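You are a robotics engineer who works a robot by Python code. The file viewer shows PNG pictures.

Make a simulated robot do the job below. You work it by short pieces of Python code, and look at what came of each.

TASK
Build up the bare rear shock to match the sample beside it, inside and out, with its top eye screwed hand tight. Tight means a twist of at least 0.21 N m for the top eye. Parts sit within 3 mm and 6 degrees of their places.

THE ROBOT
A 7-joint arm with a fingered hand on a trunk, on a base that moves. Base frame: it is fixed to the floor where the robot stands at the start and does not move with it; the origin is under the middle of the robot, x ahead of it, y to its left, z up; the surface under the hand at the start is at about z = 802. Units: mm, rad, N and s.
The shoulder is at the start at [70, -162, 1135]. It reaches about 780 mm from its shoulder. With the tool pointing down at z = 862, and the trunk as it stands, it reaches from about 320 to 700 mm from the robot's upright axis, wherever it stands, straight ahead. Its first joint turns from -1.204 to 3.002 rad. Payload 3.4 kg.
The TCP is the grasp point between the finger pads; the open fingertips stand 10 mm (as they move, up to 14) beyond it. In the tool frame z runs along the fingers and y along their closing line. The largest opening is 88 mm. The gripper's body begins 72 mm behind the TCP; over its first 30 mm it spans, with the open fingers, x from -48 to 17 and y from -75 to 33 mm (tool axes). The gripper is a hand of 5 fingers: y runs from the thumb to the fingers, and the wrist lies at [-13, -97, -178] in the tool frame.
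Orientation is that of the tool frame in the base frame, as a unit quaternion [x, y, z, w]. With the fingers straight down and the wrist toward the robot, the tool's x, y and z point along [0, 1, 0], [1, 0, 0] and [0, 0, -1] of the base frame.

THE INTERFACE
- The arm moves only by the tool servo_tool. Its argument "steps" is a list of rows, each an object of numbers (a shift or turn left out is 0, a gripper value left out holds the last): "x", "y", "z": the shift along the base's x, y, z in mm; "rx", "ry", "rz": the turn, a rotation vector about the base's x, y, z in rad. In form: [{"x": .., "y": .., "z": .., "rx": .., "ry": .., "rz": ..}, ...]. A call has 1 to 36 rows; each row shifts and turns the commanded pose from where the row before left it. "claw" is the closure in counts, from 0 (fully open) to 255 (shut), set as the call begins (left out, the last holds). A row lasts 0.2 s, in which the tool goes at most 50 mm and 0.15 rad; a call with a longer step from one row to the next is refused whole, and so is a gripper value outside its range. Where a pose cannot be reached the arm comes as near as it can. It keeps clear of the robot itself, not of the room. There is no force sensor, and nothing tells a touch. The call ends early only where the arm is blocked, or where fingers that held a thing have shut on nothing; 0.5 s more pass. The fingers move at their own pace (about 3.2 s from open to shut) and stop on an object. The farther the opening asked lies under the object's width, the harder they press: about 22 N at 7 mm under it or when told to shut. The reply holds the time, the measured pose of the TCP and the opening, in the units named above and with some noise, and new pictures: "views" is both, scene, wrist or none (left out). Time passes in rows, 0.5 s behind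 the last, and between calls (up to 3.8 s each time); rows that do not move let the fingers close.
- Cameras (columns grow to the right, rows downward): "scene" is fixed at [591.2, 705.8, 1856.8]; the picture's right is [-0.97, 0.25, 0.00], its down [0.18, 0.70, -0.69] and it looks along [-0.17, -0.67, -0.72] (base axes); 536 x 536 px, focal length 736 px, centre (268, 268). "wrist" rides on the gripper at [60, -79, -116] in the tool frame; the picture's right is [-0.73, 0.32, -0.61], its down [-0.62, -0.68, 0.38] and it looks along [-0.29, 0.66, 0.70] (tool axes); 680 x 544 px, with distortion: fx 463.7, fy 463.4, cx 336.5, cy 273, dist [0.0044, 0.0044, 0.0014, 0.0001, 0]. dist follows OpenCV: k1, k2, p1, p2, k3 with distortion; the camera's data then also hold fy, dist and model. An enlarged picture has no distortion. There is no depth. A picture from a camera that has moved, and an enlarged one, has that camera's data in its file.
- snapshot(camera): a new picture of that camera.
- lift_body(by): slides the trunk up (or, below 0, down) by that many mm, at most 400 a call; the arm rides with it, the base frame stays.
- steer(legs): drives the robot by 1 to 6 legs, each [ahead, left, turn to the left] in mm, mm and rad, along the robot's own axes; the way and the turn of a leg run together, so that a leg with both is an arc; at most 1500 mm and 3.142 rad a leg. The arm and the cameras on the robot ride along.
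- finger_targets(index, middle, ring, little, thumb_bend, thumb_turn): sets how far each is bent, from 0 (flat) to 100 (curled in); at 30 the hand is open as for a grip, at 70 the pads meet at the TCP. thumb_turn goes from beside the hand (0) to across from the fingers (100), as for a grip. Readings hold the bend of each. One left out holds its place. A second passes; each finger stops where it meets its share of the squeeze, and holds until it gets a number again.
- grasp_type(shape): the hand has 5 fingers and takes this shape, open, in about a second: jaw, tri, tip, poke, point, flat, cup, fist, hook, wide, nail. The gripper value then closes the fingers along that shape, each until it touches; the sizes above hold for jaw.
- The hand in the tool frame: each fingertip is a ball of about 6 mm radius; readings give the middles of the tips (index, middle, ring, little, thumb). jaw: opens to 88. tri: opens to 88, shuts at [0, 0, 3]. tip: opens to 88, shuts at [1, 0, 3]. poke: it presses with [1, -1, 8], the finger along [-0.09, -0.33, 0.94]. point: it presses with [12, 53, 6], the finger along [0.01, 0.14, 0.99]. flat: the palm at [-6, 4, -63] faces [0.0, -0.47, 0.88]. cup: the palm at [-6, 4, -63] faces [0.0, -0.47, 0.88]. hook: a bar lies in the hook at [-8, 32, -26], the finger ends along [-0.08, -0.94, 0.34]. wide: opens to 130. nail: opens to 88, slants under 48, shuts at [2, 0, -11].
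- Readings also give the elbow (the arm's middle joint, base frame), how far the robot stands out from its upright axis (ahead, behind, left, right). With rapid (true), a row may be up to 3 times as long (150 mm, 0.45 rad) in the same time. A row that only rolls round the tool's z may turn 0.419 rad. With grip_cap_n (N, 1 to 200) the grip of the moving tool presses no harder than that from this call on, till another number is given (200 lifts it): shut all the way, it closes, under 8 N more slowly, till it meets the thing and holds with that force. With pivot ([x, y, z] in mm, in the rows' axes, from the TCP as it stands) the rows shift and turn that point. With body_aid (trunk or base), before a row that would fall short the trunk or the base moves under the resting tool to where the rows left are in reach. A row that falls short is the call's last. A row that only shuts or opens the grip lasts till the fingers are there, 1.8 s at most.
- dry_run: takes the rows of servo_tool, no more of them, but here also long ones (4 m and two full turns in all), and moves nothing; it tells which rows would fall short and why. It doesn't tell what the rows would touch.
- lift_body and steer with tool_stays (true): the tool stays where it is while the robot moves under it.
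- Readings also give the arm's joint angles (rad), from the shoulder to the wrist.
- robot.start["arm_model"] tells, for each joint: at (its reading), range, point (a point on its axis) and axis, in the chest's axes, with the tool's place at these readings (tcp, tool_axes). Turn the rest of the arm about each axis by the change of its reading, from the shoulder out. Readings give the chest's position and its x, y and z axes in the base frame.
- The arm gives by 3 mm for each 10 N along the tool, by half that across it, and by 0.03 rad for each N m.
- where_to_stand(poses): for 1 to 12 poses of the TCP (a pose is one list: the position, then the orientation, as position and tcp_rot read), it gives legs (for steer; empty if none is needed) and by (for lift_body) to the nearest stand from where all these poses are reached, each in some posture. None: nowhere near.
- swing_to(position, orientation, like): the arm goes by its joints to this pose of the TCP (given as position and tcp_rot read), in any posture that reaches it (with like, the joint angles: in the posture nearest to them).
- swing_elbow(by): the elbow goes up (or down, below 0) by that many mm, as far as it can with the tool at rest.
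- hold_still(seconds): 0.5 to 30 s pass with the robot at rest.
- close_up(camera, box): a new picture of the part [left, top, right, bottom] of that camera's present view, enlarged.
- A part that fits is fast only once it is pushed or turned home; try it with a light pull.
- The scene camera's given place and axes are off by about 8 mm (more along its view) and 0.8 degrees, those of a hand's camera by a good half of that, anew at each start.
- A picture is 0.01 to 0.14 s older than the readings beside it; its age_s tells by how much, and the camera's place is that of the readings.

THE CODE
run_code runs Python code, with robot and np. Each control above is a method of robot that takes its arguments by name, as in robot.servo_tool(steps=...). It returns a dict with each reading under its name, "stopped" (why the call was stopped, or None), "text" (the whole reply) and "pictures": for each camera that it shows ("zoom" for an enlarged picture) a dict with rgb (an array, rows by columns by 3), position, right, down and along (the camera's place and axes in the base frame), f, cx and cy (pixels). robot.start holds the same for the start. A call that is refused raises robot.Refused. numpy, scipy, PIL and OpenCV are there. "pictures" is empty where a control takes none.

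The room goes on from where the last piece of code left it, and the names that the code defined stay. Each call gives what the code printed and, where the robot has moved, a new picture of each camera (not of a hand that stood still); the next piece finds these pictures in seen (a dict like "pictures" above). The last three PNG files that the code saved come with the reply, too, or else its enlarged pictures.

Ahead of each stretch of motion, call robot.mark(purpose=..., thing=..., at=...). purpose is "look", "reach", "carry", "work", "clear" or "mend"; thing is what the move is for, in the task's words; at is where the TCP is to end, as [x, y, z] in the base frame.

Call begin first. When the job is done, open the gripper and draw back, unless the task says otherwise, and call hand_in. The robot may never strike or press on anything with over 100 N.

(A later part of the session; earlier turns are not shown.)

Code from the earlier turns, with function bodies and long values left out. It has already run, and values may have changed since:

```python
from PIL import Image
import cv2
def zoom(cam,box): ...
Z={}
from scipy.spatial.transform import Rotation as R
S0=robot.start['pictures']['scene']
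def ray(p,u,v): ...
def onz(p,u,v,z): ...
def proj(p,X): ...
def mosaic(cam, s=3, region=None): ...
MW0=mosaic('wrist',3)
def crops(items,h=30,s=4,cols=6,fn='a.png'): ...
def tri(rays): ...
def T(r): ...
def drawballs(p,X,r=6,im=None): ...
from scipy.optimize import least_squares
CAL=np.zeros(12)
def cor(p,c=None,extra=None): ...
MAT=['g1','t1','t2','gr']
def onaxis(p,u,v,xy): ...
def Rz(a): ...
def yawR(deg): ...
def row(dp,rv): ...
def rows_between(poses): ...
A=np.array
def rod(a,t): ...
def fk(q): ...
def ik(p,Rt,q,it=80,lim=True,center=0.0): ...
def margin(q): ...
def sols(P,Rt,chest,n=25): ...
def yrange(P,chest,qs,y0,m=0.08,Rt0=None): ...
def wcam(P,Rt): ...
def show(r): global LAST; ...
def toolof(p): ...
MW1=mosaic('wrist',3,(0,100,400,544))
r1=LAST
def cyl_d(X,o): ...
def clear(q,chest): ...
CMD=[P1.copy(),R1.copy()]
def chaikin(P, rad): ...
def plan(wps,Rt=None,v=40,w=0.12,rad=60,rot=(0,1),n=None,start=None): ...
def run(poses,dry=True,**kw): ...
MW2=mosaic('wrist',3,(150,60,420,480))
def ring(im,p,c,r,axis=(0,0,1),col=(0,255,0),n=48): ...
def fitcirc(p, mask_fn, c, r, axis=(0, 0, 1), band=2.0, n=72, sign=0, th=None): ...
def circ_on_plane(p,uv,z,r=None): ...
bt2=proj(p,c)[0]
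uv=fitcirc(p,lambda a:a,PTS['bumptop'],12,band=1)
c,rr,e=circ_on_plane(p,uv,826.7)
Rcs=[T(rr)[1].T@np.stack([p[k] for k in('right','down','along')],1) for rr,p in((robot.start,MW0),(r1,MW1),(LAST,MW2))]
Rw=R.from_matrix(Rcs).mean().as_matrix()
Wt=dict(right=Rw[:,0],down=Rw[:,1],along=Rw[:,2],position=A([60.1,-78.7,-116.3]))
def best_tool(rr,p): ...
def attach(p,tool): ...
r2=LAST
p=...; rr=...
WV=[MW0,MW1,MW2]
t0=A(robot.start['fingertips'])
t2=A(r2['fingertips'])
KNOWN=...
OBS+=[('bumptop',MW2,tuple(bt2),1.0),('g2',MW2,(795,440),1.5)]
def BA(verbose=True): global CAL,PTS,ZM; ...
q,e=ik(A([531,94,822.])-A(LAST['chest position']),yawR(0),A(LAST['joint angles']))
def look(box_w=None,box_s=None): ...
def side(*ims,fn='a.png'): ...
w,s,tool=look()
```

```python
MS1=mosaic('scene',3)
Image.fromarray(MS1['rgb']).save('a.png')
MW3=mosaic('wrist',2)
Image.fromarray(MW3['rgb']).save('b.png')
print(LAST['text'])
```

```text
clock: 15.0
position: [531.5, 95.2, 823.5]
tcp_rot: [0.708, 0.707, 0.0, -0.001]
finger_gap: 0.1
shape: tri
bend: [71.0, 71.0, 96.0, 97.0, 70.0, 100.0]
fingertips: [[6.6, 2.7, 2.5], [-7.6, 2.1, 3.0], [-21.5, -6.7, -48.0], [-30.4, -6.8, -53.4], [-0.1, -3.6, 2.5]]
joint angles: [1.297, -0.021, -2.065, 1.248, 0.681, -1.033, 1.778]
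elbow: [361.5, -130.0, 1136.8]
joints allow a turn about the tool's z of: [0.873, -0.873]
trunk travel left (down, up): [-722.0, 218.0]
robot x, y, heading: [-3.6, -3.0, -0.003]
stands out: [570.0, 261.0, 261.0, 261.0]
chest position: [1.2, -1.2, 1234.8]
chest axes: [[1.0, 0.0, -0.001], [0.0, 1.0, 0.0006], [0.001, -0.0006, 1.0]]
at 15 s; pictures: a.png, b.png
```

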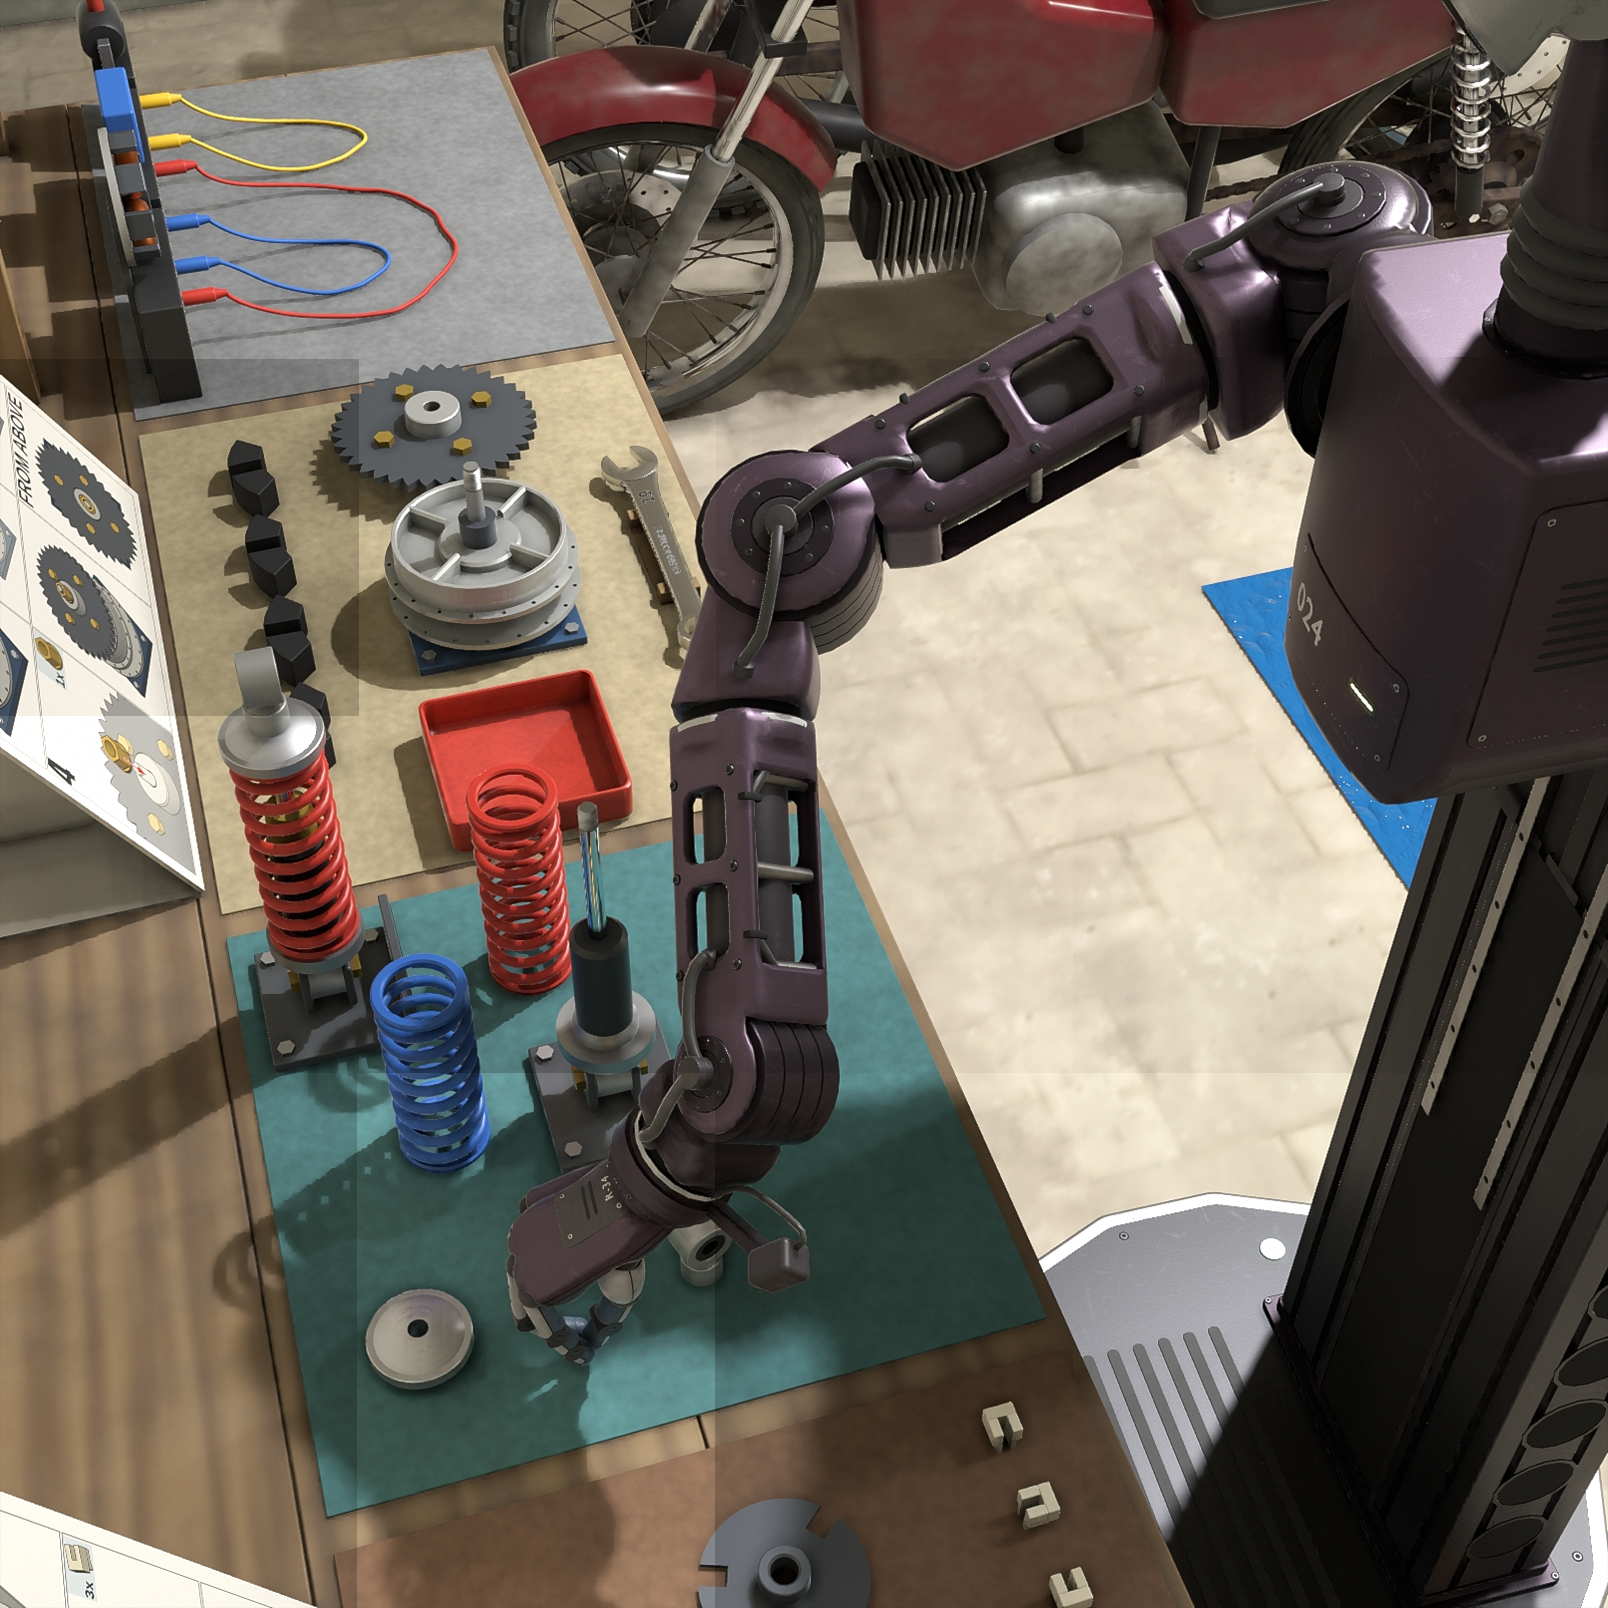

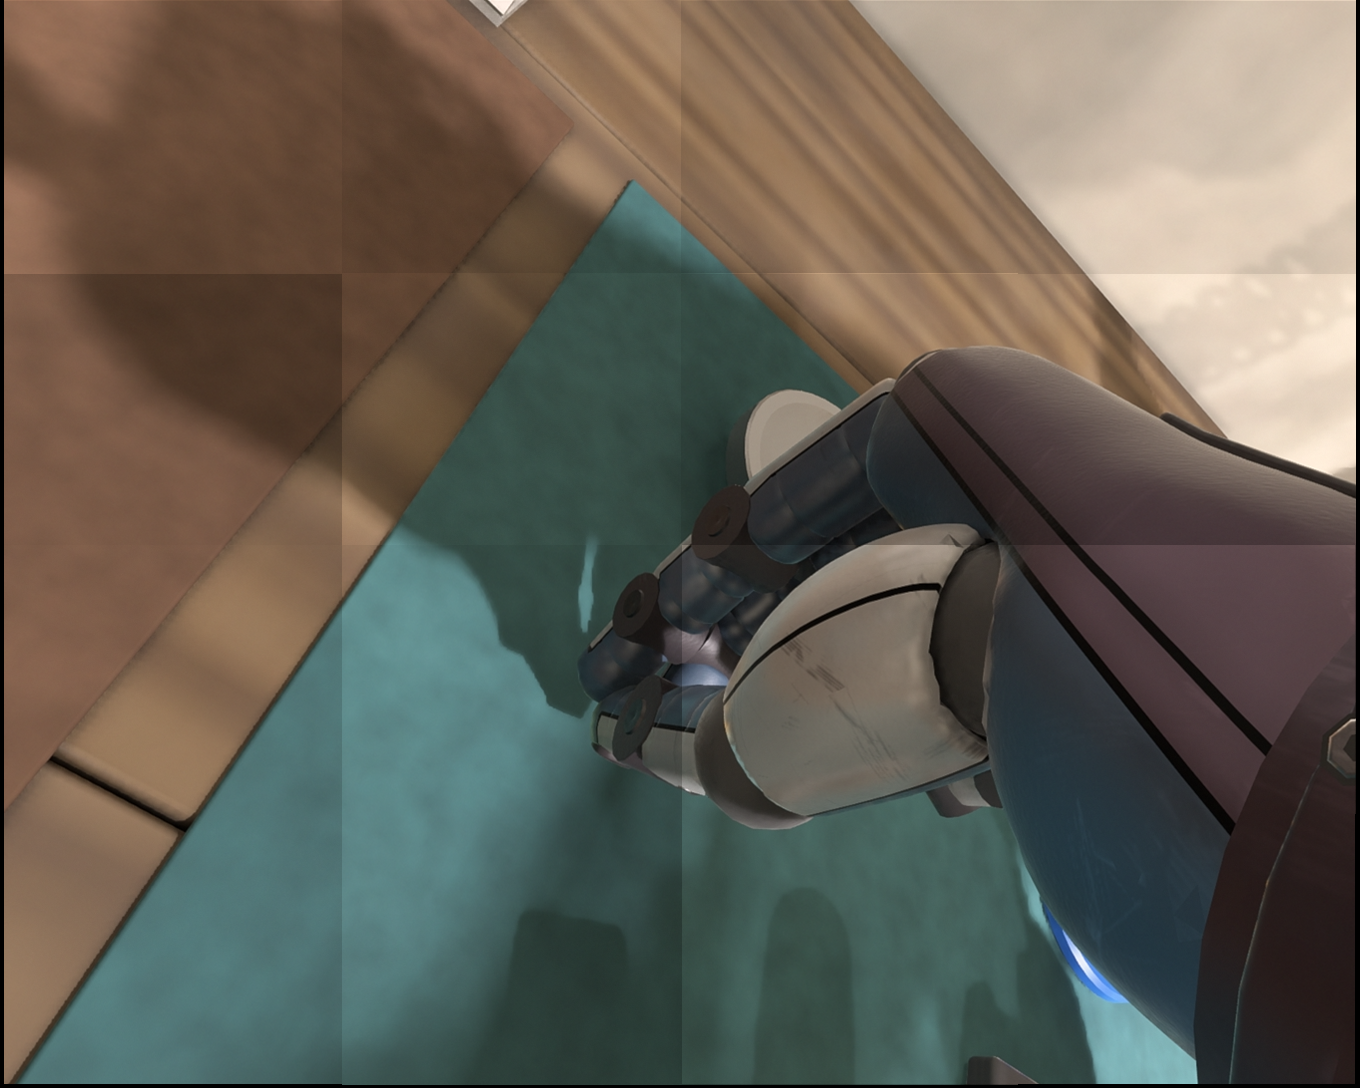

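```python
robot.mark(purpose='mend',thing='yellow bump stop',at=[531.5,93.7,920])
r=run(plan([[531.5,93.7,920]],v=25))
```

```text
t 16.7 pos [534.6  92.8 922.3] yaw -0.08 z [-0.001  0.001 -1.   ] gap 0.1 stopped None 
 q [1.492, 0.059, -1.955, 1.482, 0.822, -1.185, 1.723] chest [2.3, -1.3, 1236.5] 
 bend [71.0, 71.0, 99.0, 100.0, 70.0, 100.0] tips [[6.6, 2.7, 2.5], [-7.6, 2.1, 3.0], [-20.6, -5.3, -51.5], [-30.5, -5.6, -55.8], [0.2, -5.4, 2.4]]
 rows 6 err [ 3.1 -0.9  2.3] [ 1.413  1.413 -1.413] elbow [381.4, -151.2, 1203.9]
at 17 s; pictures: scene, wrist
```

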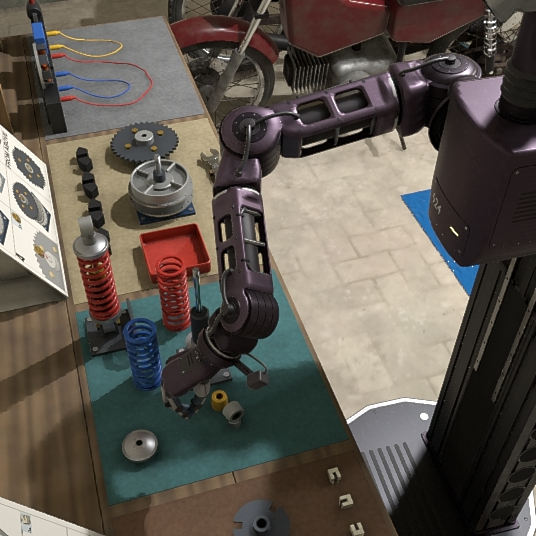

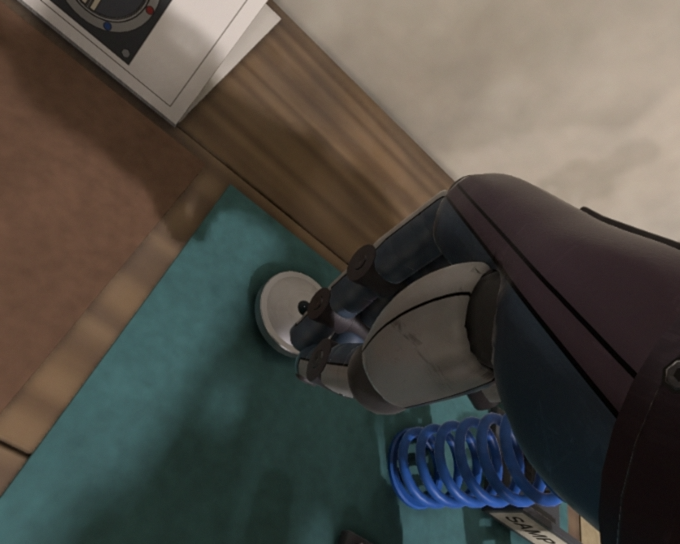

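```python
Z['bump2']=zoom('scene',[194,374,254,434])
side(Z['bump']['rgb'],Z['bump2']['rgb'],Z['eye']['rgb'])
a=cv2.resize(Z['bump']['rgb'][150:390,160:400],None,fx=3,fy=3,interpolation=cv2.INTER_CUBIC); b=cv2.resize(Z['bump2']['rgb'][110:350,110:350],None,fx=3,fy=3,interpolation=cv2.INTER_CUBIC)
side(a,b,fn='b.png')
```

```text
at 17 s; pictures: a.png, b.png
```

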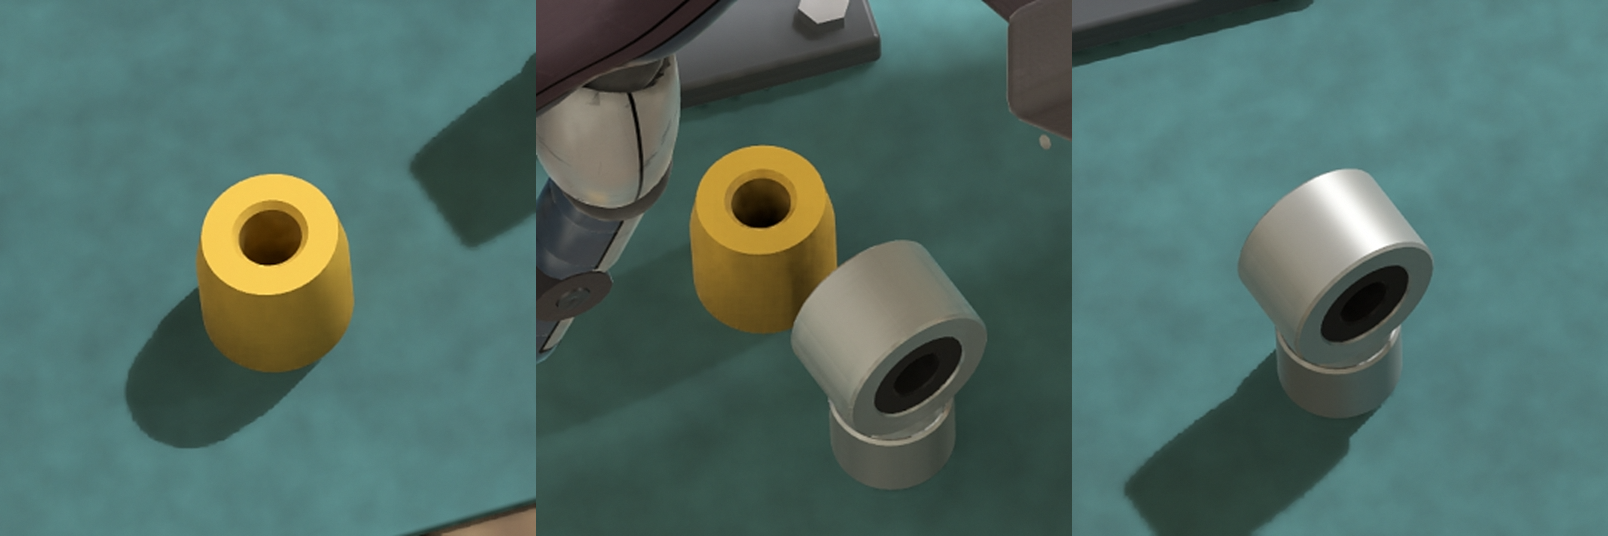

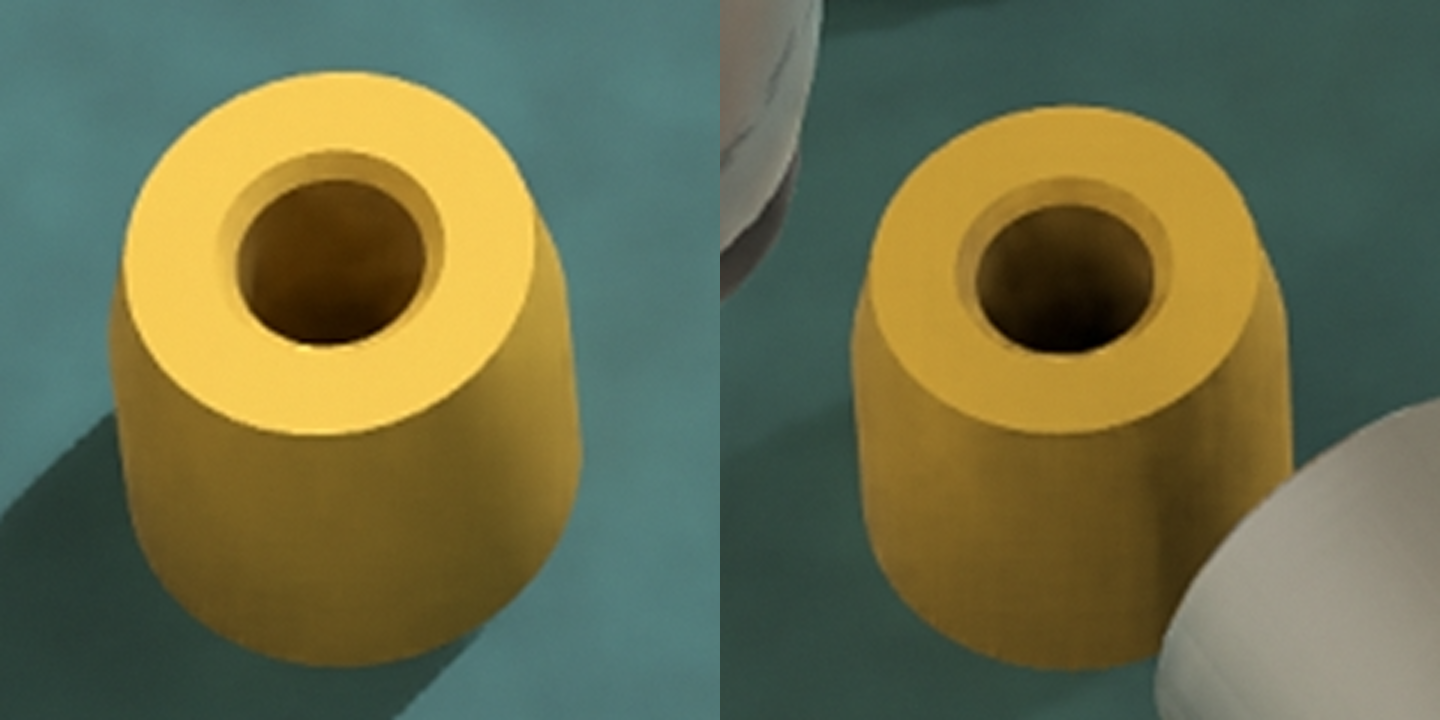

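```python
s3,w3,tool3=s,w,tool
t3=A([[6.6, 2.7, 2.5], [-7.6, 2.1, 3.0], [-0.1, -3.6, 2.5]]); X3=t3@tool3[1].T+tool3[0]
attach(MW3,tool3)
print('g2 pred',proj(cor(MW3),PTS['g2']),'seen (632,180)', onz(cor(MW3),632,180,ZM),PTS['g2'])
im=drawballs(cor(MW3),X3); ring(im,cor(MW3),PTS['capc'],28)
side(cv2.resize(drawballs(s3,X3)[120:380,140:400],None,fx=3,fy=3,interpolation=cv2.INTER_CUBIC),im[150:850,520:950])
p=cor(Z['bump2']); c=onz(p,761-536,199,826.2); uv=fitcirc(p,lambda a:a,c,12,band=1); B2,rr,e=circ_on_plane(p,uv,826.2); print(B2,rr,e)
p=cor(Z['eye']); c=onz(p,1340-1072,364,ZM); uv=fitcirc(p,lambda a:a,c,11.5,band=1.5,th=np.arange(20,161,5)); EY,rr,e=circ_on_plane(p,uv,ZM+0.3); print('eye',EY,rr,e)
w,s,tool=look(); print(tool[0],T(LAST)[0]); X=A(LAST['fingertips'])[[0,1,4]]@tool[1].T+tool[0]
im=drawballs(w,X); ring(im,w,PTS['capc'],28); ring(im,w,PTS['caphole'],5.5)
side(im,drawballs(s,X),fn='b.png')
```

```text
g2 pred [[631.153 186.628]] seen (632,180) [676.211 151.566 801.677] [673.82  150.629 801.561]
[475.112  15.113 826.2  ] 12.006864061842574 0.027780094827725144
eye [459.528  55.318 801.977] 11.521533372267749 0.04531474899733823
[534.447  92.992 922.34 ] [534.6  92.8 922.3]
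at 17 s; pictures: a.png, b.png
```

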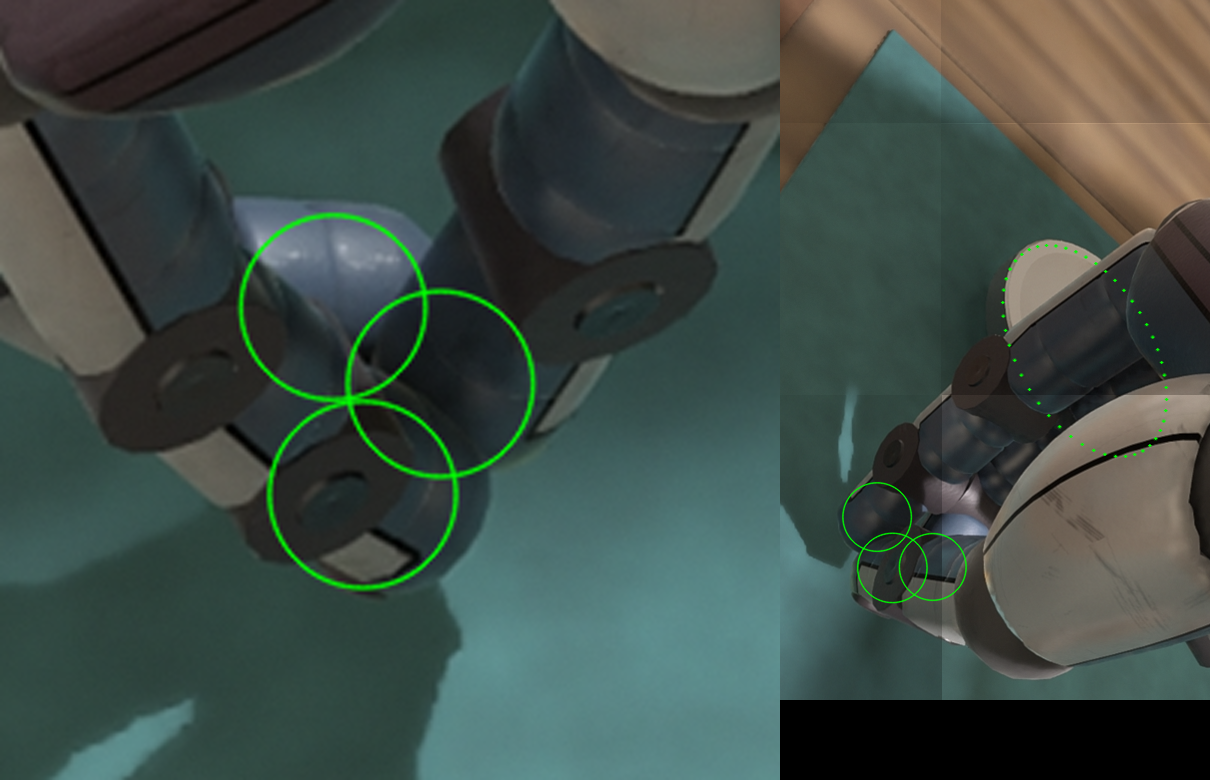

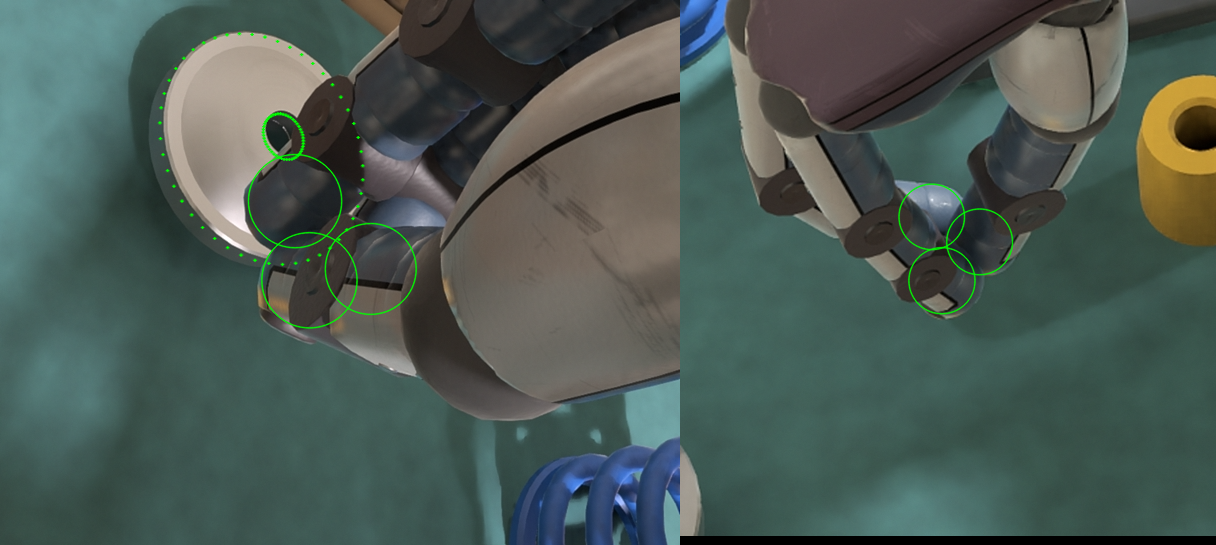

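```python
robot.mark(purpose='mend',thing='yellow bump stop',at=[475.1,15.5,815])
CMD[0]=CMD[0]+[1.3,0.3,1.1]
r=run(plan([[475.1,15.5,905],[475.1,15.5,843]],yawR(10),v=22,rad=40,rot=(0,.6)),claw=125)
def rel(tool,X): return tool[1].T@(A(X)-tool[0])
w,s,tool=look([190,270,440,470]); print(tool[0]); X=A(LAST['fingertips'])[[0,1,4]]@tool[1].T+tool[0]
side(ring(drawballs(w,X),w,B2,12),ring(drawballs(s,X),s,B2,12)); print(rel(tool,B2))
```

```text
t 18.9 pos [474.8  16.3 841.9] yaw 9.98 z [ 0.  0. -1.] gap 44.5 stopped None 
 q [1.375, 0.309, -2.114, 1.772, 0.478, -1.079, 1.819] chest [0.4, -1.4, 1234.5] 
 bend [49.0, 50.0, 95.0, 97.0, 50.0, 100.0] tips [[6.7, 27.8, 4.4], [-7.6, 28.1, 2.5], [-21.9, -5.8, -46.5], [-31.2, -7.6, -51.4], [0.0, -29.3, 1.2]]
 rows 9 err [-0.3  0.8 -1.1] [ 0.     0.    -0.382] elbow [363.3, -231.4, 1163.3]
[475.191  16.735 841.609]
[-1.607 -0.368 15.407]
at 19 s; pictures: scene, wrist, a.png
```

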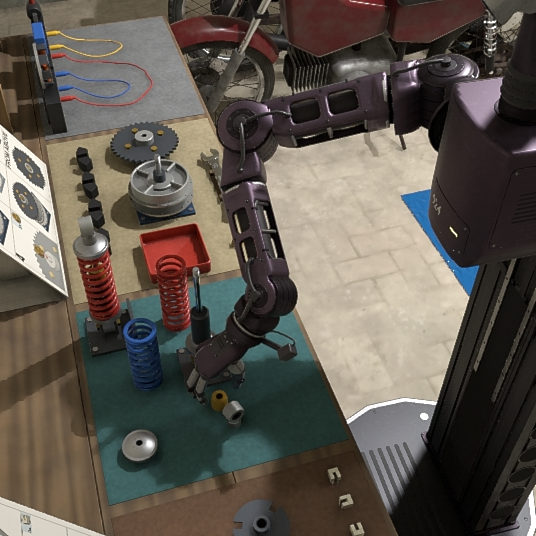

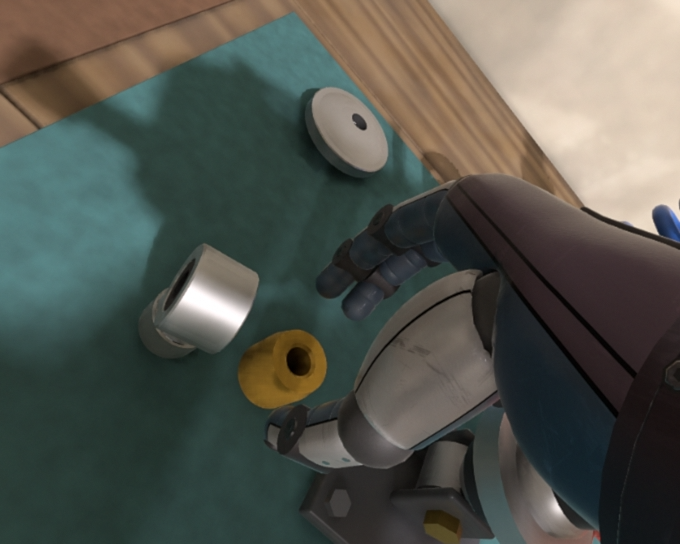

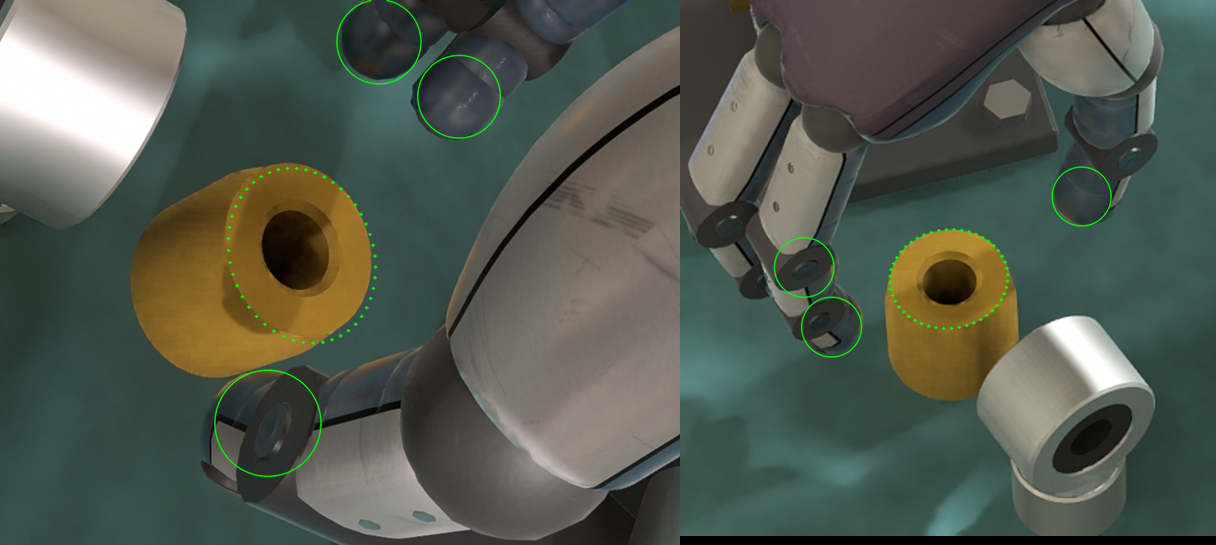

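```python
MW4=mosaic('wrist',3,(100,0,420,544)); attach(MW4,tool); r4=LAST
def circ_in_tool(w,tool,c,r,band=1.2,th=None):
    uv=fitcirc(w,lambda a:a,c,r,band=band,th=th); C,rr,e=circ_on_plane(w,uv,c[2]); return C,rr,e
C,rr,e=circ_in_tool(w,tool,B2,12); print(C,rr,e,rel(tool,C))
robot.mark(purpose='reach',thing='yellow bump stop',at=[475.1,15.3,815])
r=run(plan([[475.2,14.7,815.5]],v=12),claw=152)
w,s,tool=look([210,250,460,450]); print(tool[0]); X=A(LAST['fingertips'])[[0,1,4]]@tool[1].T+tool[0]
side(ring(drawballs(w,X),w,B2,12),ring(drawballs(s,X),s,B2,12)); print(rel(tool,B2))
C,rr,e=circ_in_tool(w,tool,B2,12); print(C,rr,e,rel(tool,C))
```

```text
[475.312  16.055 826.2  ] 11.929452161118617 0.026713394549509495 [-0.714 -0.008 15.408]
t 20.0 pos [474.5  15.  815.2] yaw 9.98 z [-0.003 -0.    -1.   ] gap 34.1 stopped None 
 q [1.306, 0.295, -2.119, 1.696, 0.424, -1.042, 1.82] chest [0.5, -1.4, 1234.5] 
 bend [54.0, 54.0, 95.0, 96.0, 55.0, 100.0] tips [[6.8, 23.6, 3.7], [-7.3, 24.1, 3.8], [-21.0, -6.5, -44.9], [-31.2, -7.6, -51.4], [0.0, -24.1, 3.3]]
 rows 4 err [-0.7  0.3 -0.3] [-0.246  2.817 -0.382] elbow [359.2, -226.9, 1141.4]
[474.626  14.607 815.216]
[  0.429   0.542 -10.985]
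[475.043  14.95  826.2  ] 12.02308122173789 0.058455900641670056 [  0.281   0.445 -10.985]
at 20 s; pictures: scene, wrist, a.png
```

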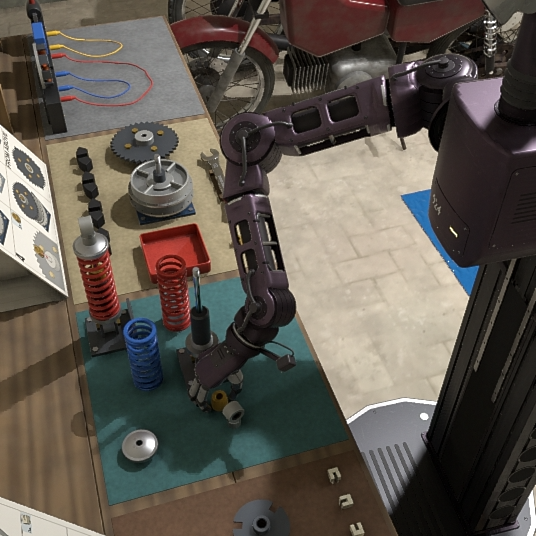

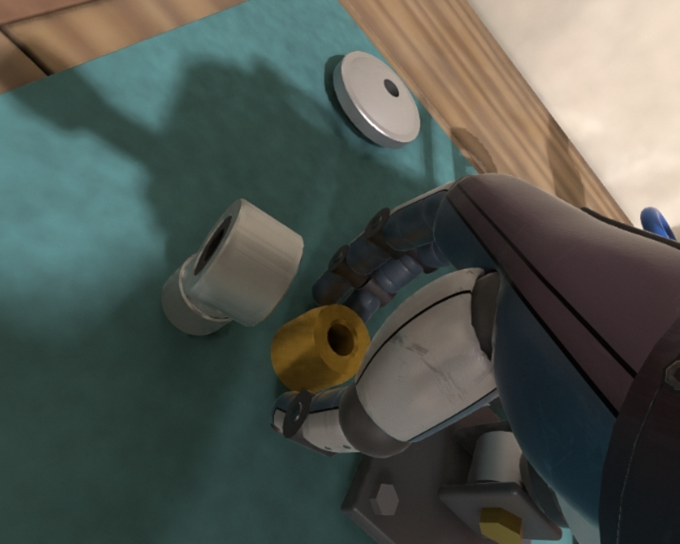

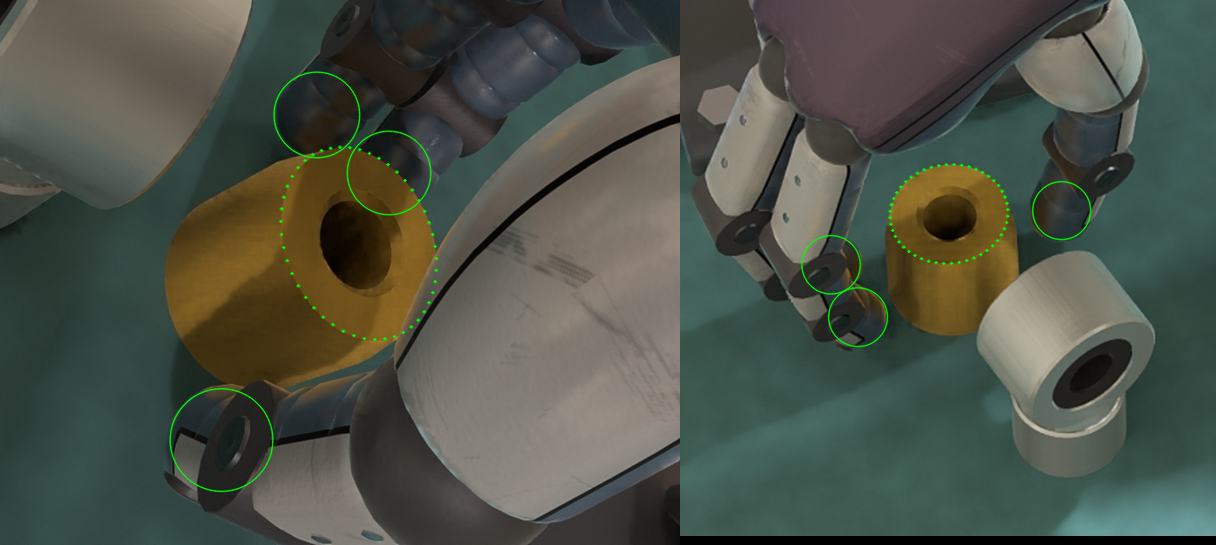

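```python
MW5=mosaic('wrist',3,(140,30,440,544)); attach(MW5,tool); r5=LAST
r=run([tuple(CMD)],dry=False,claw=184,grip_cap_n=5)
w,s,tool=look([210,250,460,450]); print(tool[0]); X=A(LAST['fingertips'])[[0,1,4]]@tool[1].T+tool[0]
side(ring(drawballs(w,X),w,B2,12),ring(drawballs(s,X),s,B2,12)); print(rel(tool,B2))
C,rr,e=circ_in_tool(w,tool,B2,12); print(C,rr,e,rel(tool,C))
```

```text
t 20.9 pos [474.6  15.1 815.6] yaw 9.98 z [ 0.  0. -1.] gap 25.6 stopped None 
 q [1.306, 0.297, -2.119, 1.696, 0.424, -1.042, 1.82] chest [0.5, -1.4, 1234.5] 
 bend [58.0, 59.0, 95.0, 96.0, 57.0, 100.0] tips [[6.7, 18.9, 4.4], [-7.8, 18.2, 4.2], [-21.0, -6.5, -44.9], [-29.9, -7.4, -52.8], [-0.6, -18.8, 2.1]]
 rows 1 err [-0.6  0.4  0.1] [ 0.     0.    -0.382] elbow [359.2, -226.9, 1141.4]
[474.685  14.742 815.597]
[  0.307   0.482 -10.603]
[475.607  15.049 826.2  ] 11.952281394065174 0.06587070246897131 [  0.159   0.959 -10.603]
at 21 s; pictures: scene, wrist, a.png
```

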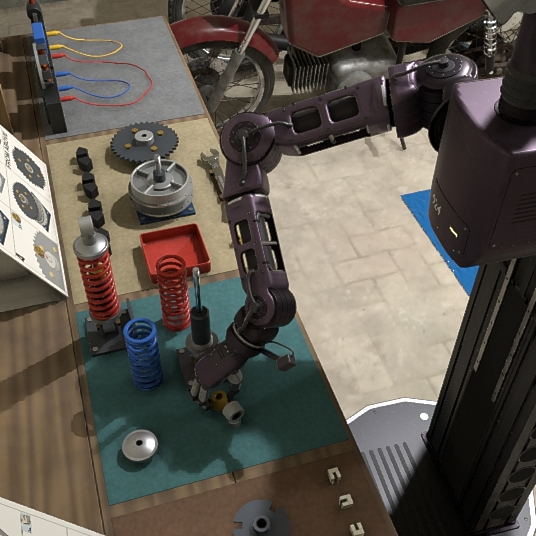

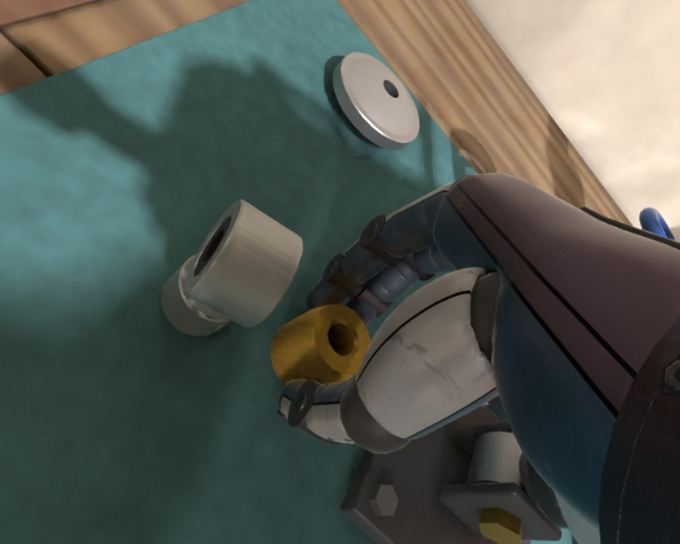

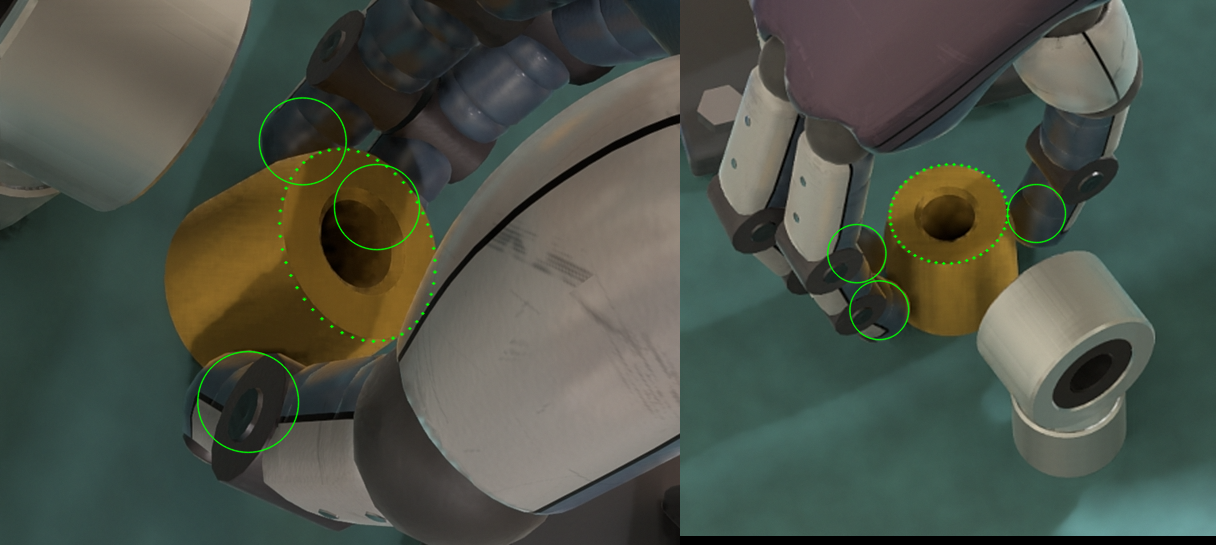

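```python
BT=rel(tool,C)
robot.mark(purpose='carry',thing='yellow bump stop',at=[485.5,-69,995])
r=run(plan([CMD[0]+[0,0,20]],v=8))
w,s,tool=look([210,250,460,450]); print(tool[0]); X=A(LAST['fingertips'])[[0,1,4]]@tool[1].T+tool[0]
c=tool[0]+tool[1]@BT
side(ring(ring(w['rgb'].copy(),w,c,12),w,c-[0,0,24.5],13.6),ring(ring(s['rgb'].copy(),s,c,12),s,c-[0,0,24.5],13.6))
```

```text
t 22.9 pos [474.3  16.8 835.1] yaw 9.98 z [ 0.  0. -1.] gap 24.9 stopped None 
 q [1.354, 0.304, -2.115, 1.752, 0.463, -1.07, 1.819] chest [1.7, -1.4, 1235.5] 
 bend [58.0, 59.0, 95.0, 96.0, 58.0, 100.0] tips [[6.7, 18.0, 3.9], [-7.8, 18.2, 4.2], [-21.0, -6.5, -44.9], [-29.9, -7.4, -52.8], [-0.6, -18.8, 2.1]]
 rows 4 err [-0.9  2.1 -0.4] [ 0.     0.    -0.382] elbow [361.6, -230.9, 1154.8]
[474.676  15.828 835.003]
at 23 s; pictures: scene, wrist, a.png
```

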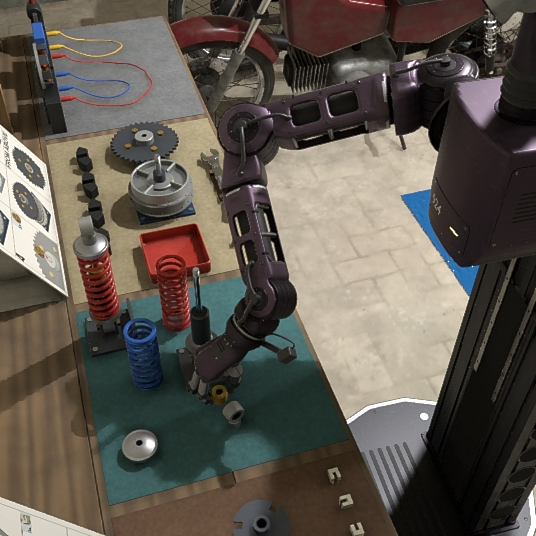

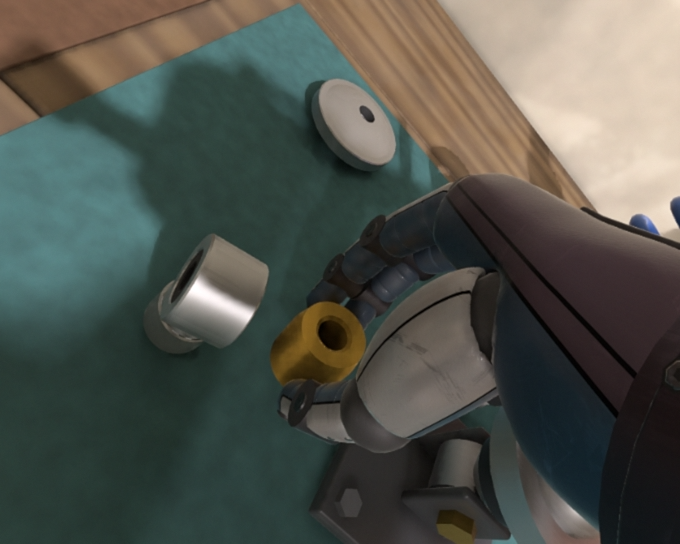

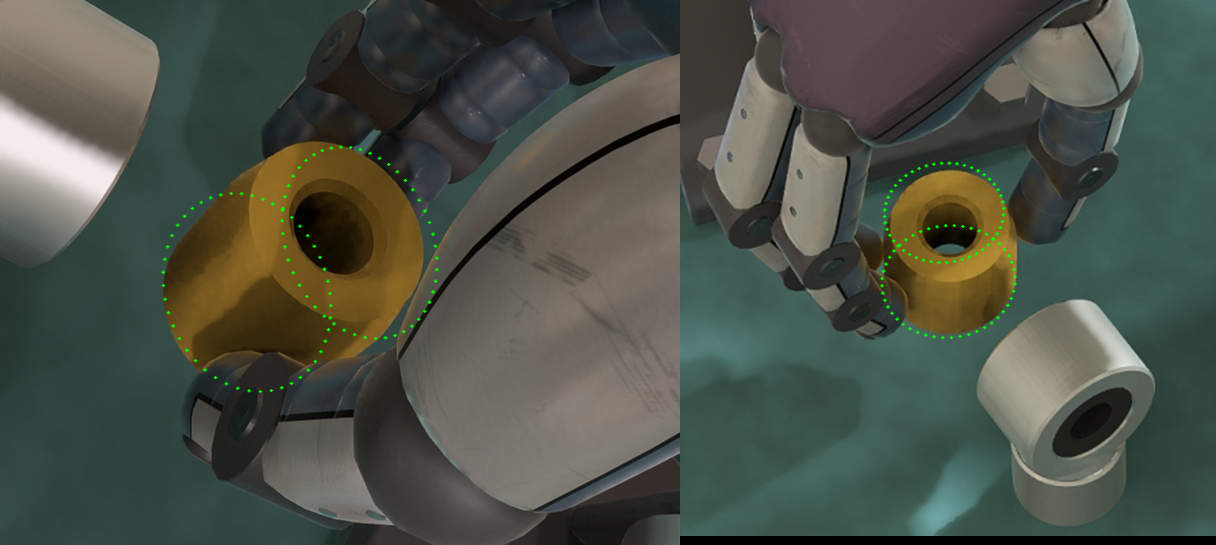

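```python
def basis(a):
    a=A(a,float)/np.linalg.norm(a);u=np.cross([0,1,0],a);u/=np.linalg.norm(u);return a,u,np.cross(a,u)
def fit3d(views,c,a,rings,bands=(2.5,1.2,0.6),n=72,fixa=False,verbose=True):
    # rings: list of (height along axis, radius); views: pictures (or (picture, angles))
    c=A(c,float);a=A(a,float)/np.linalg.norm(a)
    for band in bands:
        D=[]
        for vw in views:
            p,th,rs=vw if isinstance(vw,tuple) else (vw,None,rings)
            for h,r_ in rs:
                uv=fitcirc(p,lambda x:x,c+a*h,r_,axis=a,band=band,n=n,th=th)
                D.append((p['position'],A([ray(p,*x)[1] for x in uv]),h,r_))
        def res(x):
            aa=a if fixa else A([x[3],x[4],1.])/np.linalg.norm([x[3],x[4],1.]); out=[]
            for o,d,h,r_ in D:
                cc=x[:3]+aa*h; t=((cc-o)@aa)/(d@aa); out.append(np.linalg.norm(o+t[:,None]*d-cc,axis=1)-r_)
            return np.concatenate(out)
        sol=least_squares(res,[*c,a[0]/a[2],a[1]/a[2]],loss='cauchy',f_scale=max(0.06,band/10))
        c=sol.x[:3]
        if not fixa: a=A([sol.x[3],sol.x[4],1.]);a/=np.linalg.norm(a)
    if verbose: print('fit c',c,'axis deg',np.degrees(np.arcsin(a[:2])),'med %.3f inl %.2f'%(np.median(np.abs(sol.fun)),np.mean(np.abs(sol.fun)<0.15)))
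    return c,a
def over(p,c,a,rings):
    im=p['rgb'].copy()
    for h,r_ in rings: ring(im,p,c+A(a)*h,r_,a)
    return im
c0=tri([ray(w,336,229),ray(s,948-680,226)]); print(c0)
c,a=fit3d([w,s],c0[0],tool[1]@[0.25,0,-1],[(0,12)]); print(rel(tool,c),tool[1].T@a)
sn=robot.snapshot(camera='wrist'); print(sn['text'])
w,s,tool=look([210,250,460,450])
c,a=fit3d([w,s],c,a,[(0,12)]); print(rel(tool,c),tool[1].T@a)
BR=[(0,12),(-24.5,13.6)]
side(over(w,c,a,BR),over(s,c,a,BR))
```

```text
(array([475.32 ,  18.832, 843.978]), [0.41, 0.41])
fit c [475.034  19.028 844.618] axis deg [ 0.893 10.548] med 0.088 inl 0.65
[ 3.094  0.901 -9.614] [ 0.178  0.047 -0.983]
taken
fit c [475.043  19.004 844.623] axis deg [ 0.977 10.841] med 0.091 inl 0.60
[ 3.069  0.907 -9.62 ] [ 0.183  0.049 -0.982]
at 23 s; pictures: a.png
```

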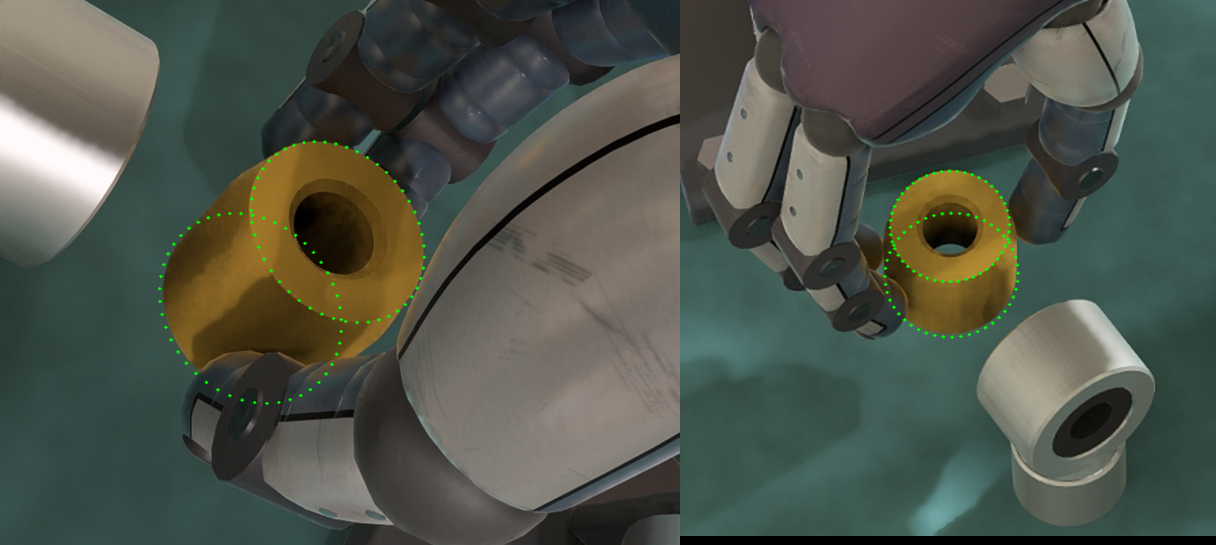

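```python
BT,BAx=rel(tool,c),tool[1].T@a
r=run(plan([CMD[0]+[0,0,30]],v=15))
w,s,tool=look([210,250,460,450])
c,a=fit3d([w,s],tool[0]+tool[1]@BT,tool[1]@BAx,[(0,12)]); print(rel(tool,c),tool[1].T@a)
side(over(w,c,a,BR),over(s,c,a,BR))
```

```text
t 23.9 pos [474.6  15.1 865.4] yaw 9.98 z [ 0.  0. -1.] gap 24.9 stopped None 
 q [1.415, 0.332, -2.082, 1.829, 0.522, -1.112, 1.791] chest [1.7, -1.6, 1235.5] 
 bend [58.0, 59.0, 95.0, 96.0, 58.0, 100.0] tips [[6.7, 18.0, 3.9], [-7.8, 18.2, 4.2], [-21.0, -6.5, -44.9], [-29.9, -7.4, -52.8], [-0.6, -18.8, 2.1]]
 rows 2 err [-0.6  0.4 -0.1] [ 0.     0.    -0.382] elbow [361.9, -239.3, 1174.1]
fit c [475.038  19.235 875.281] axis deg [ 1.027 12.947] med 0.055 inl 0.75
[  3.736   0.324 -10.12 ] [ 0.219  0.056 -0.974]
at 24 s; pictures: scene, wrist, a.png
```

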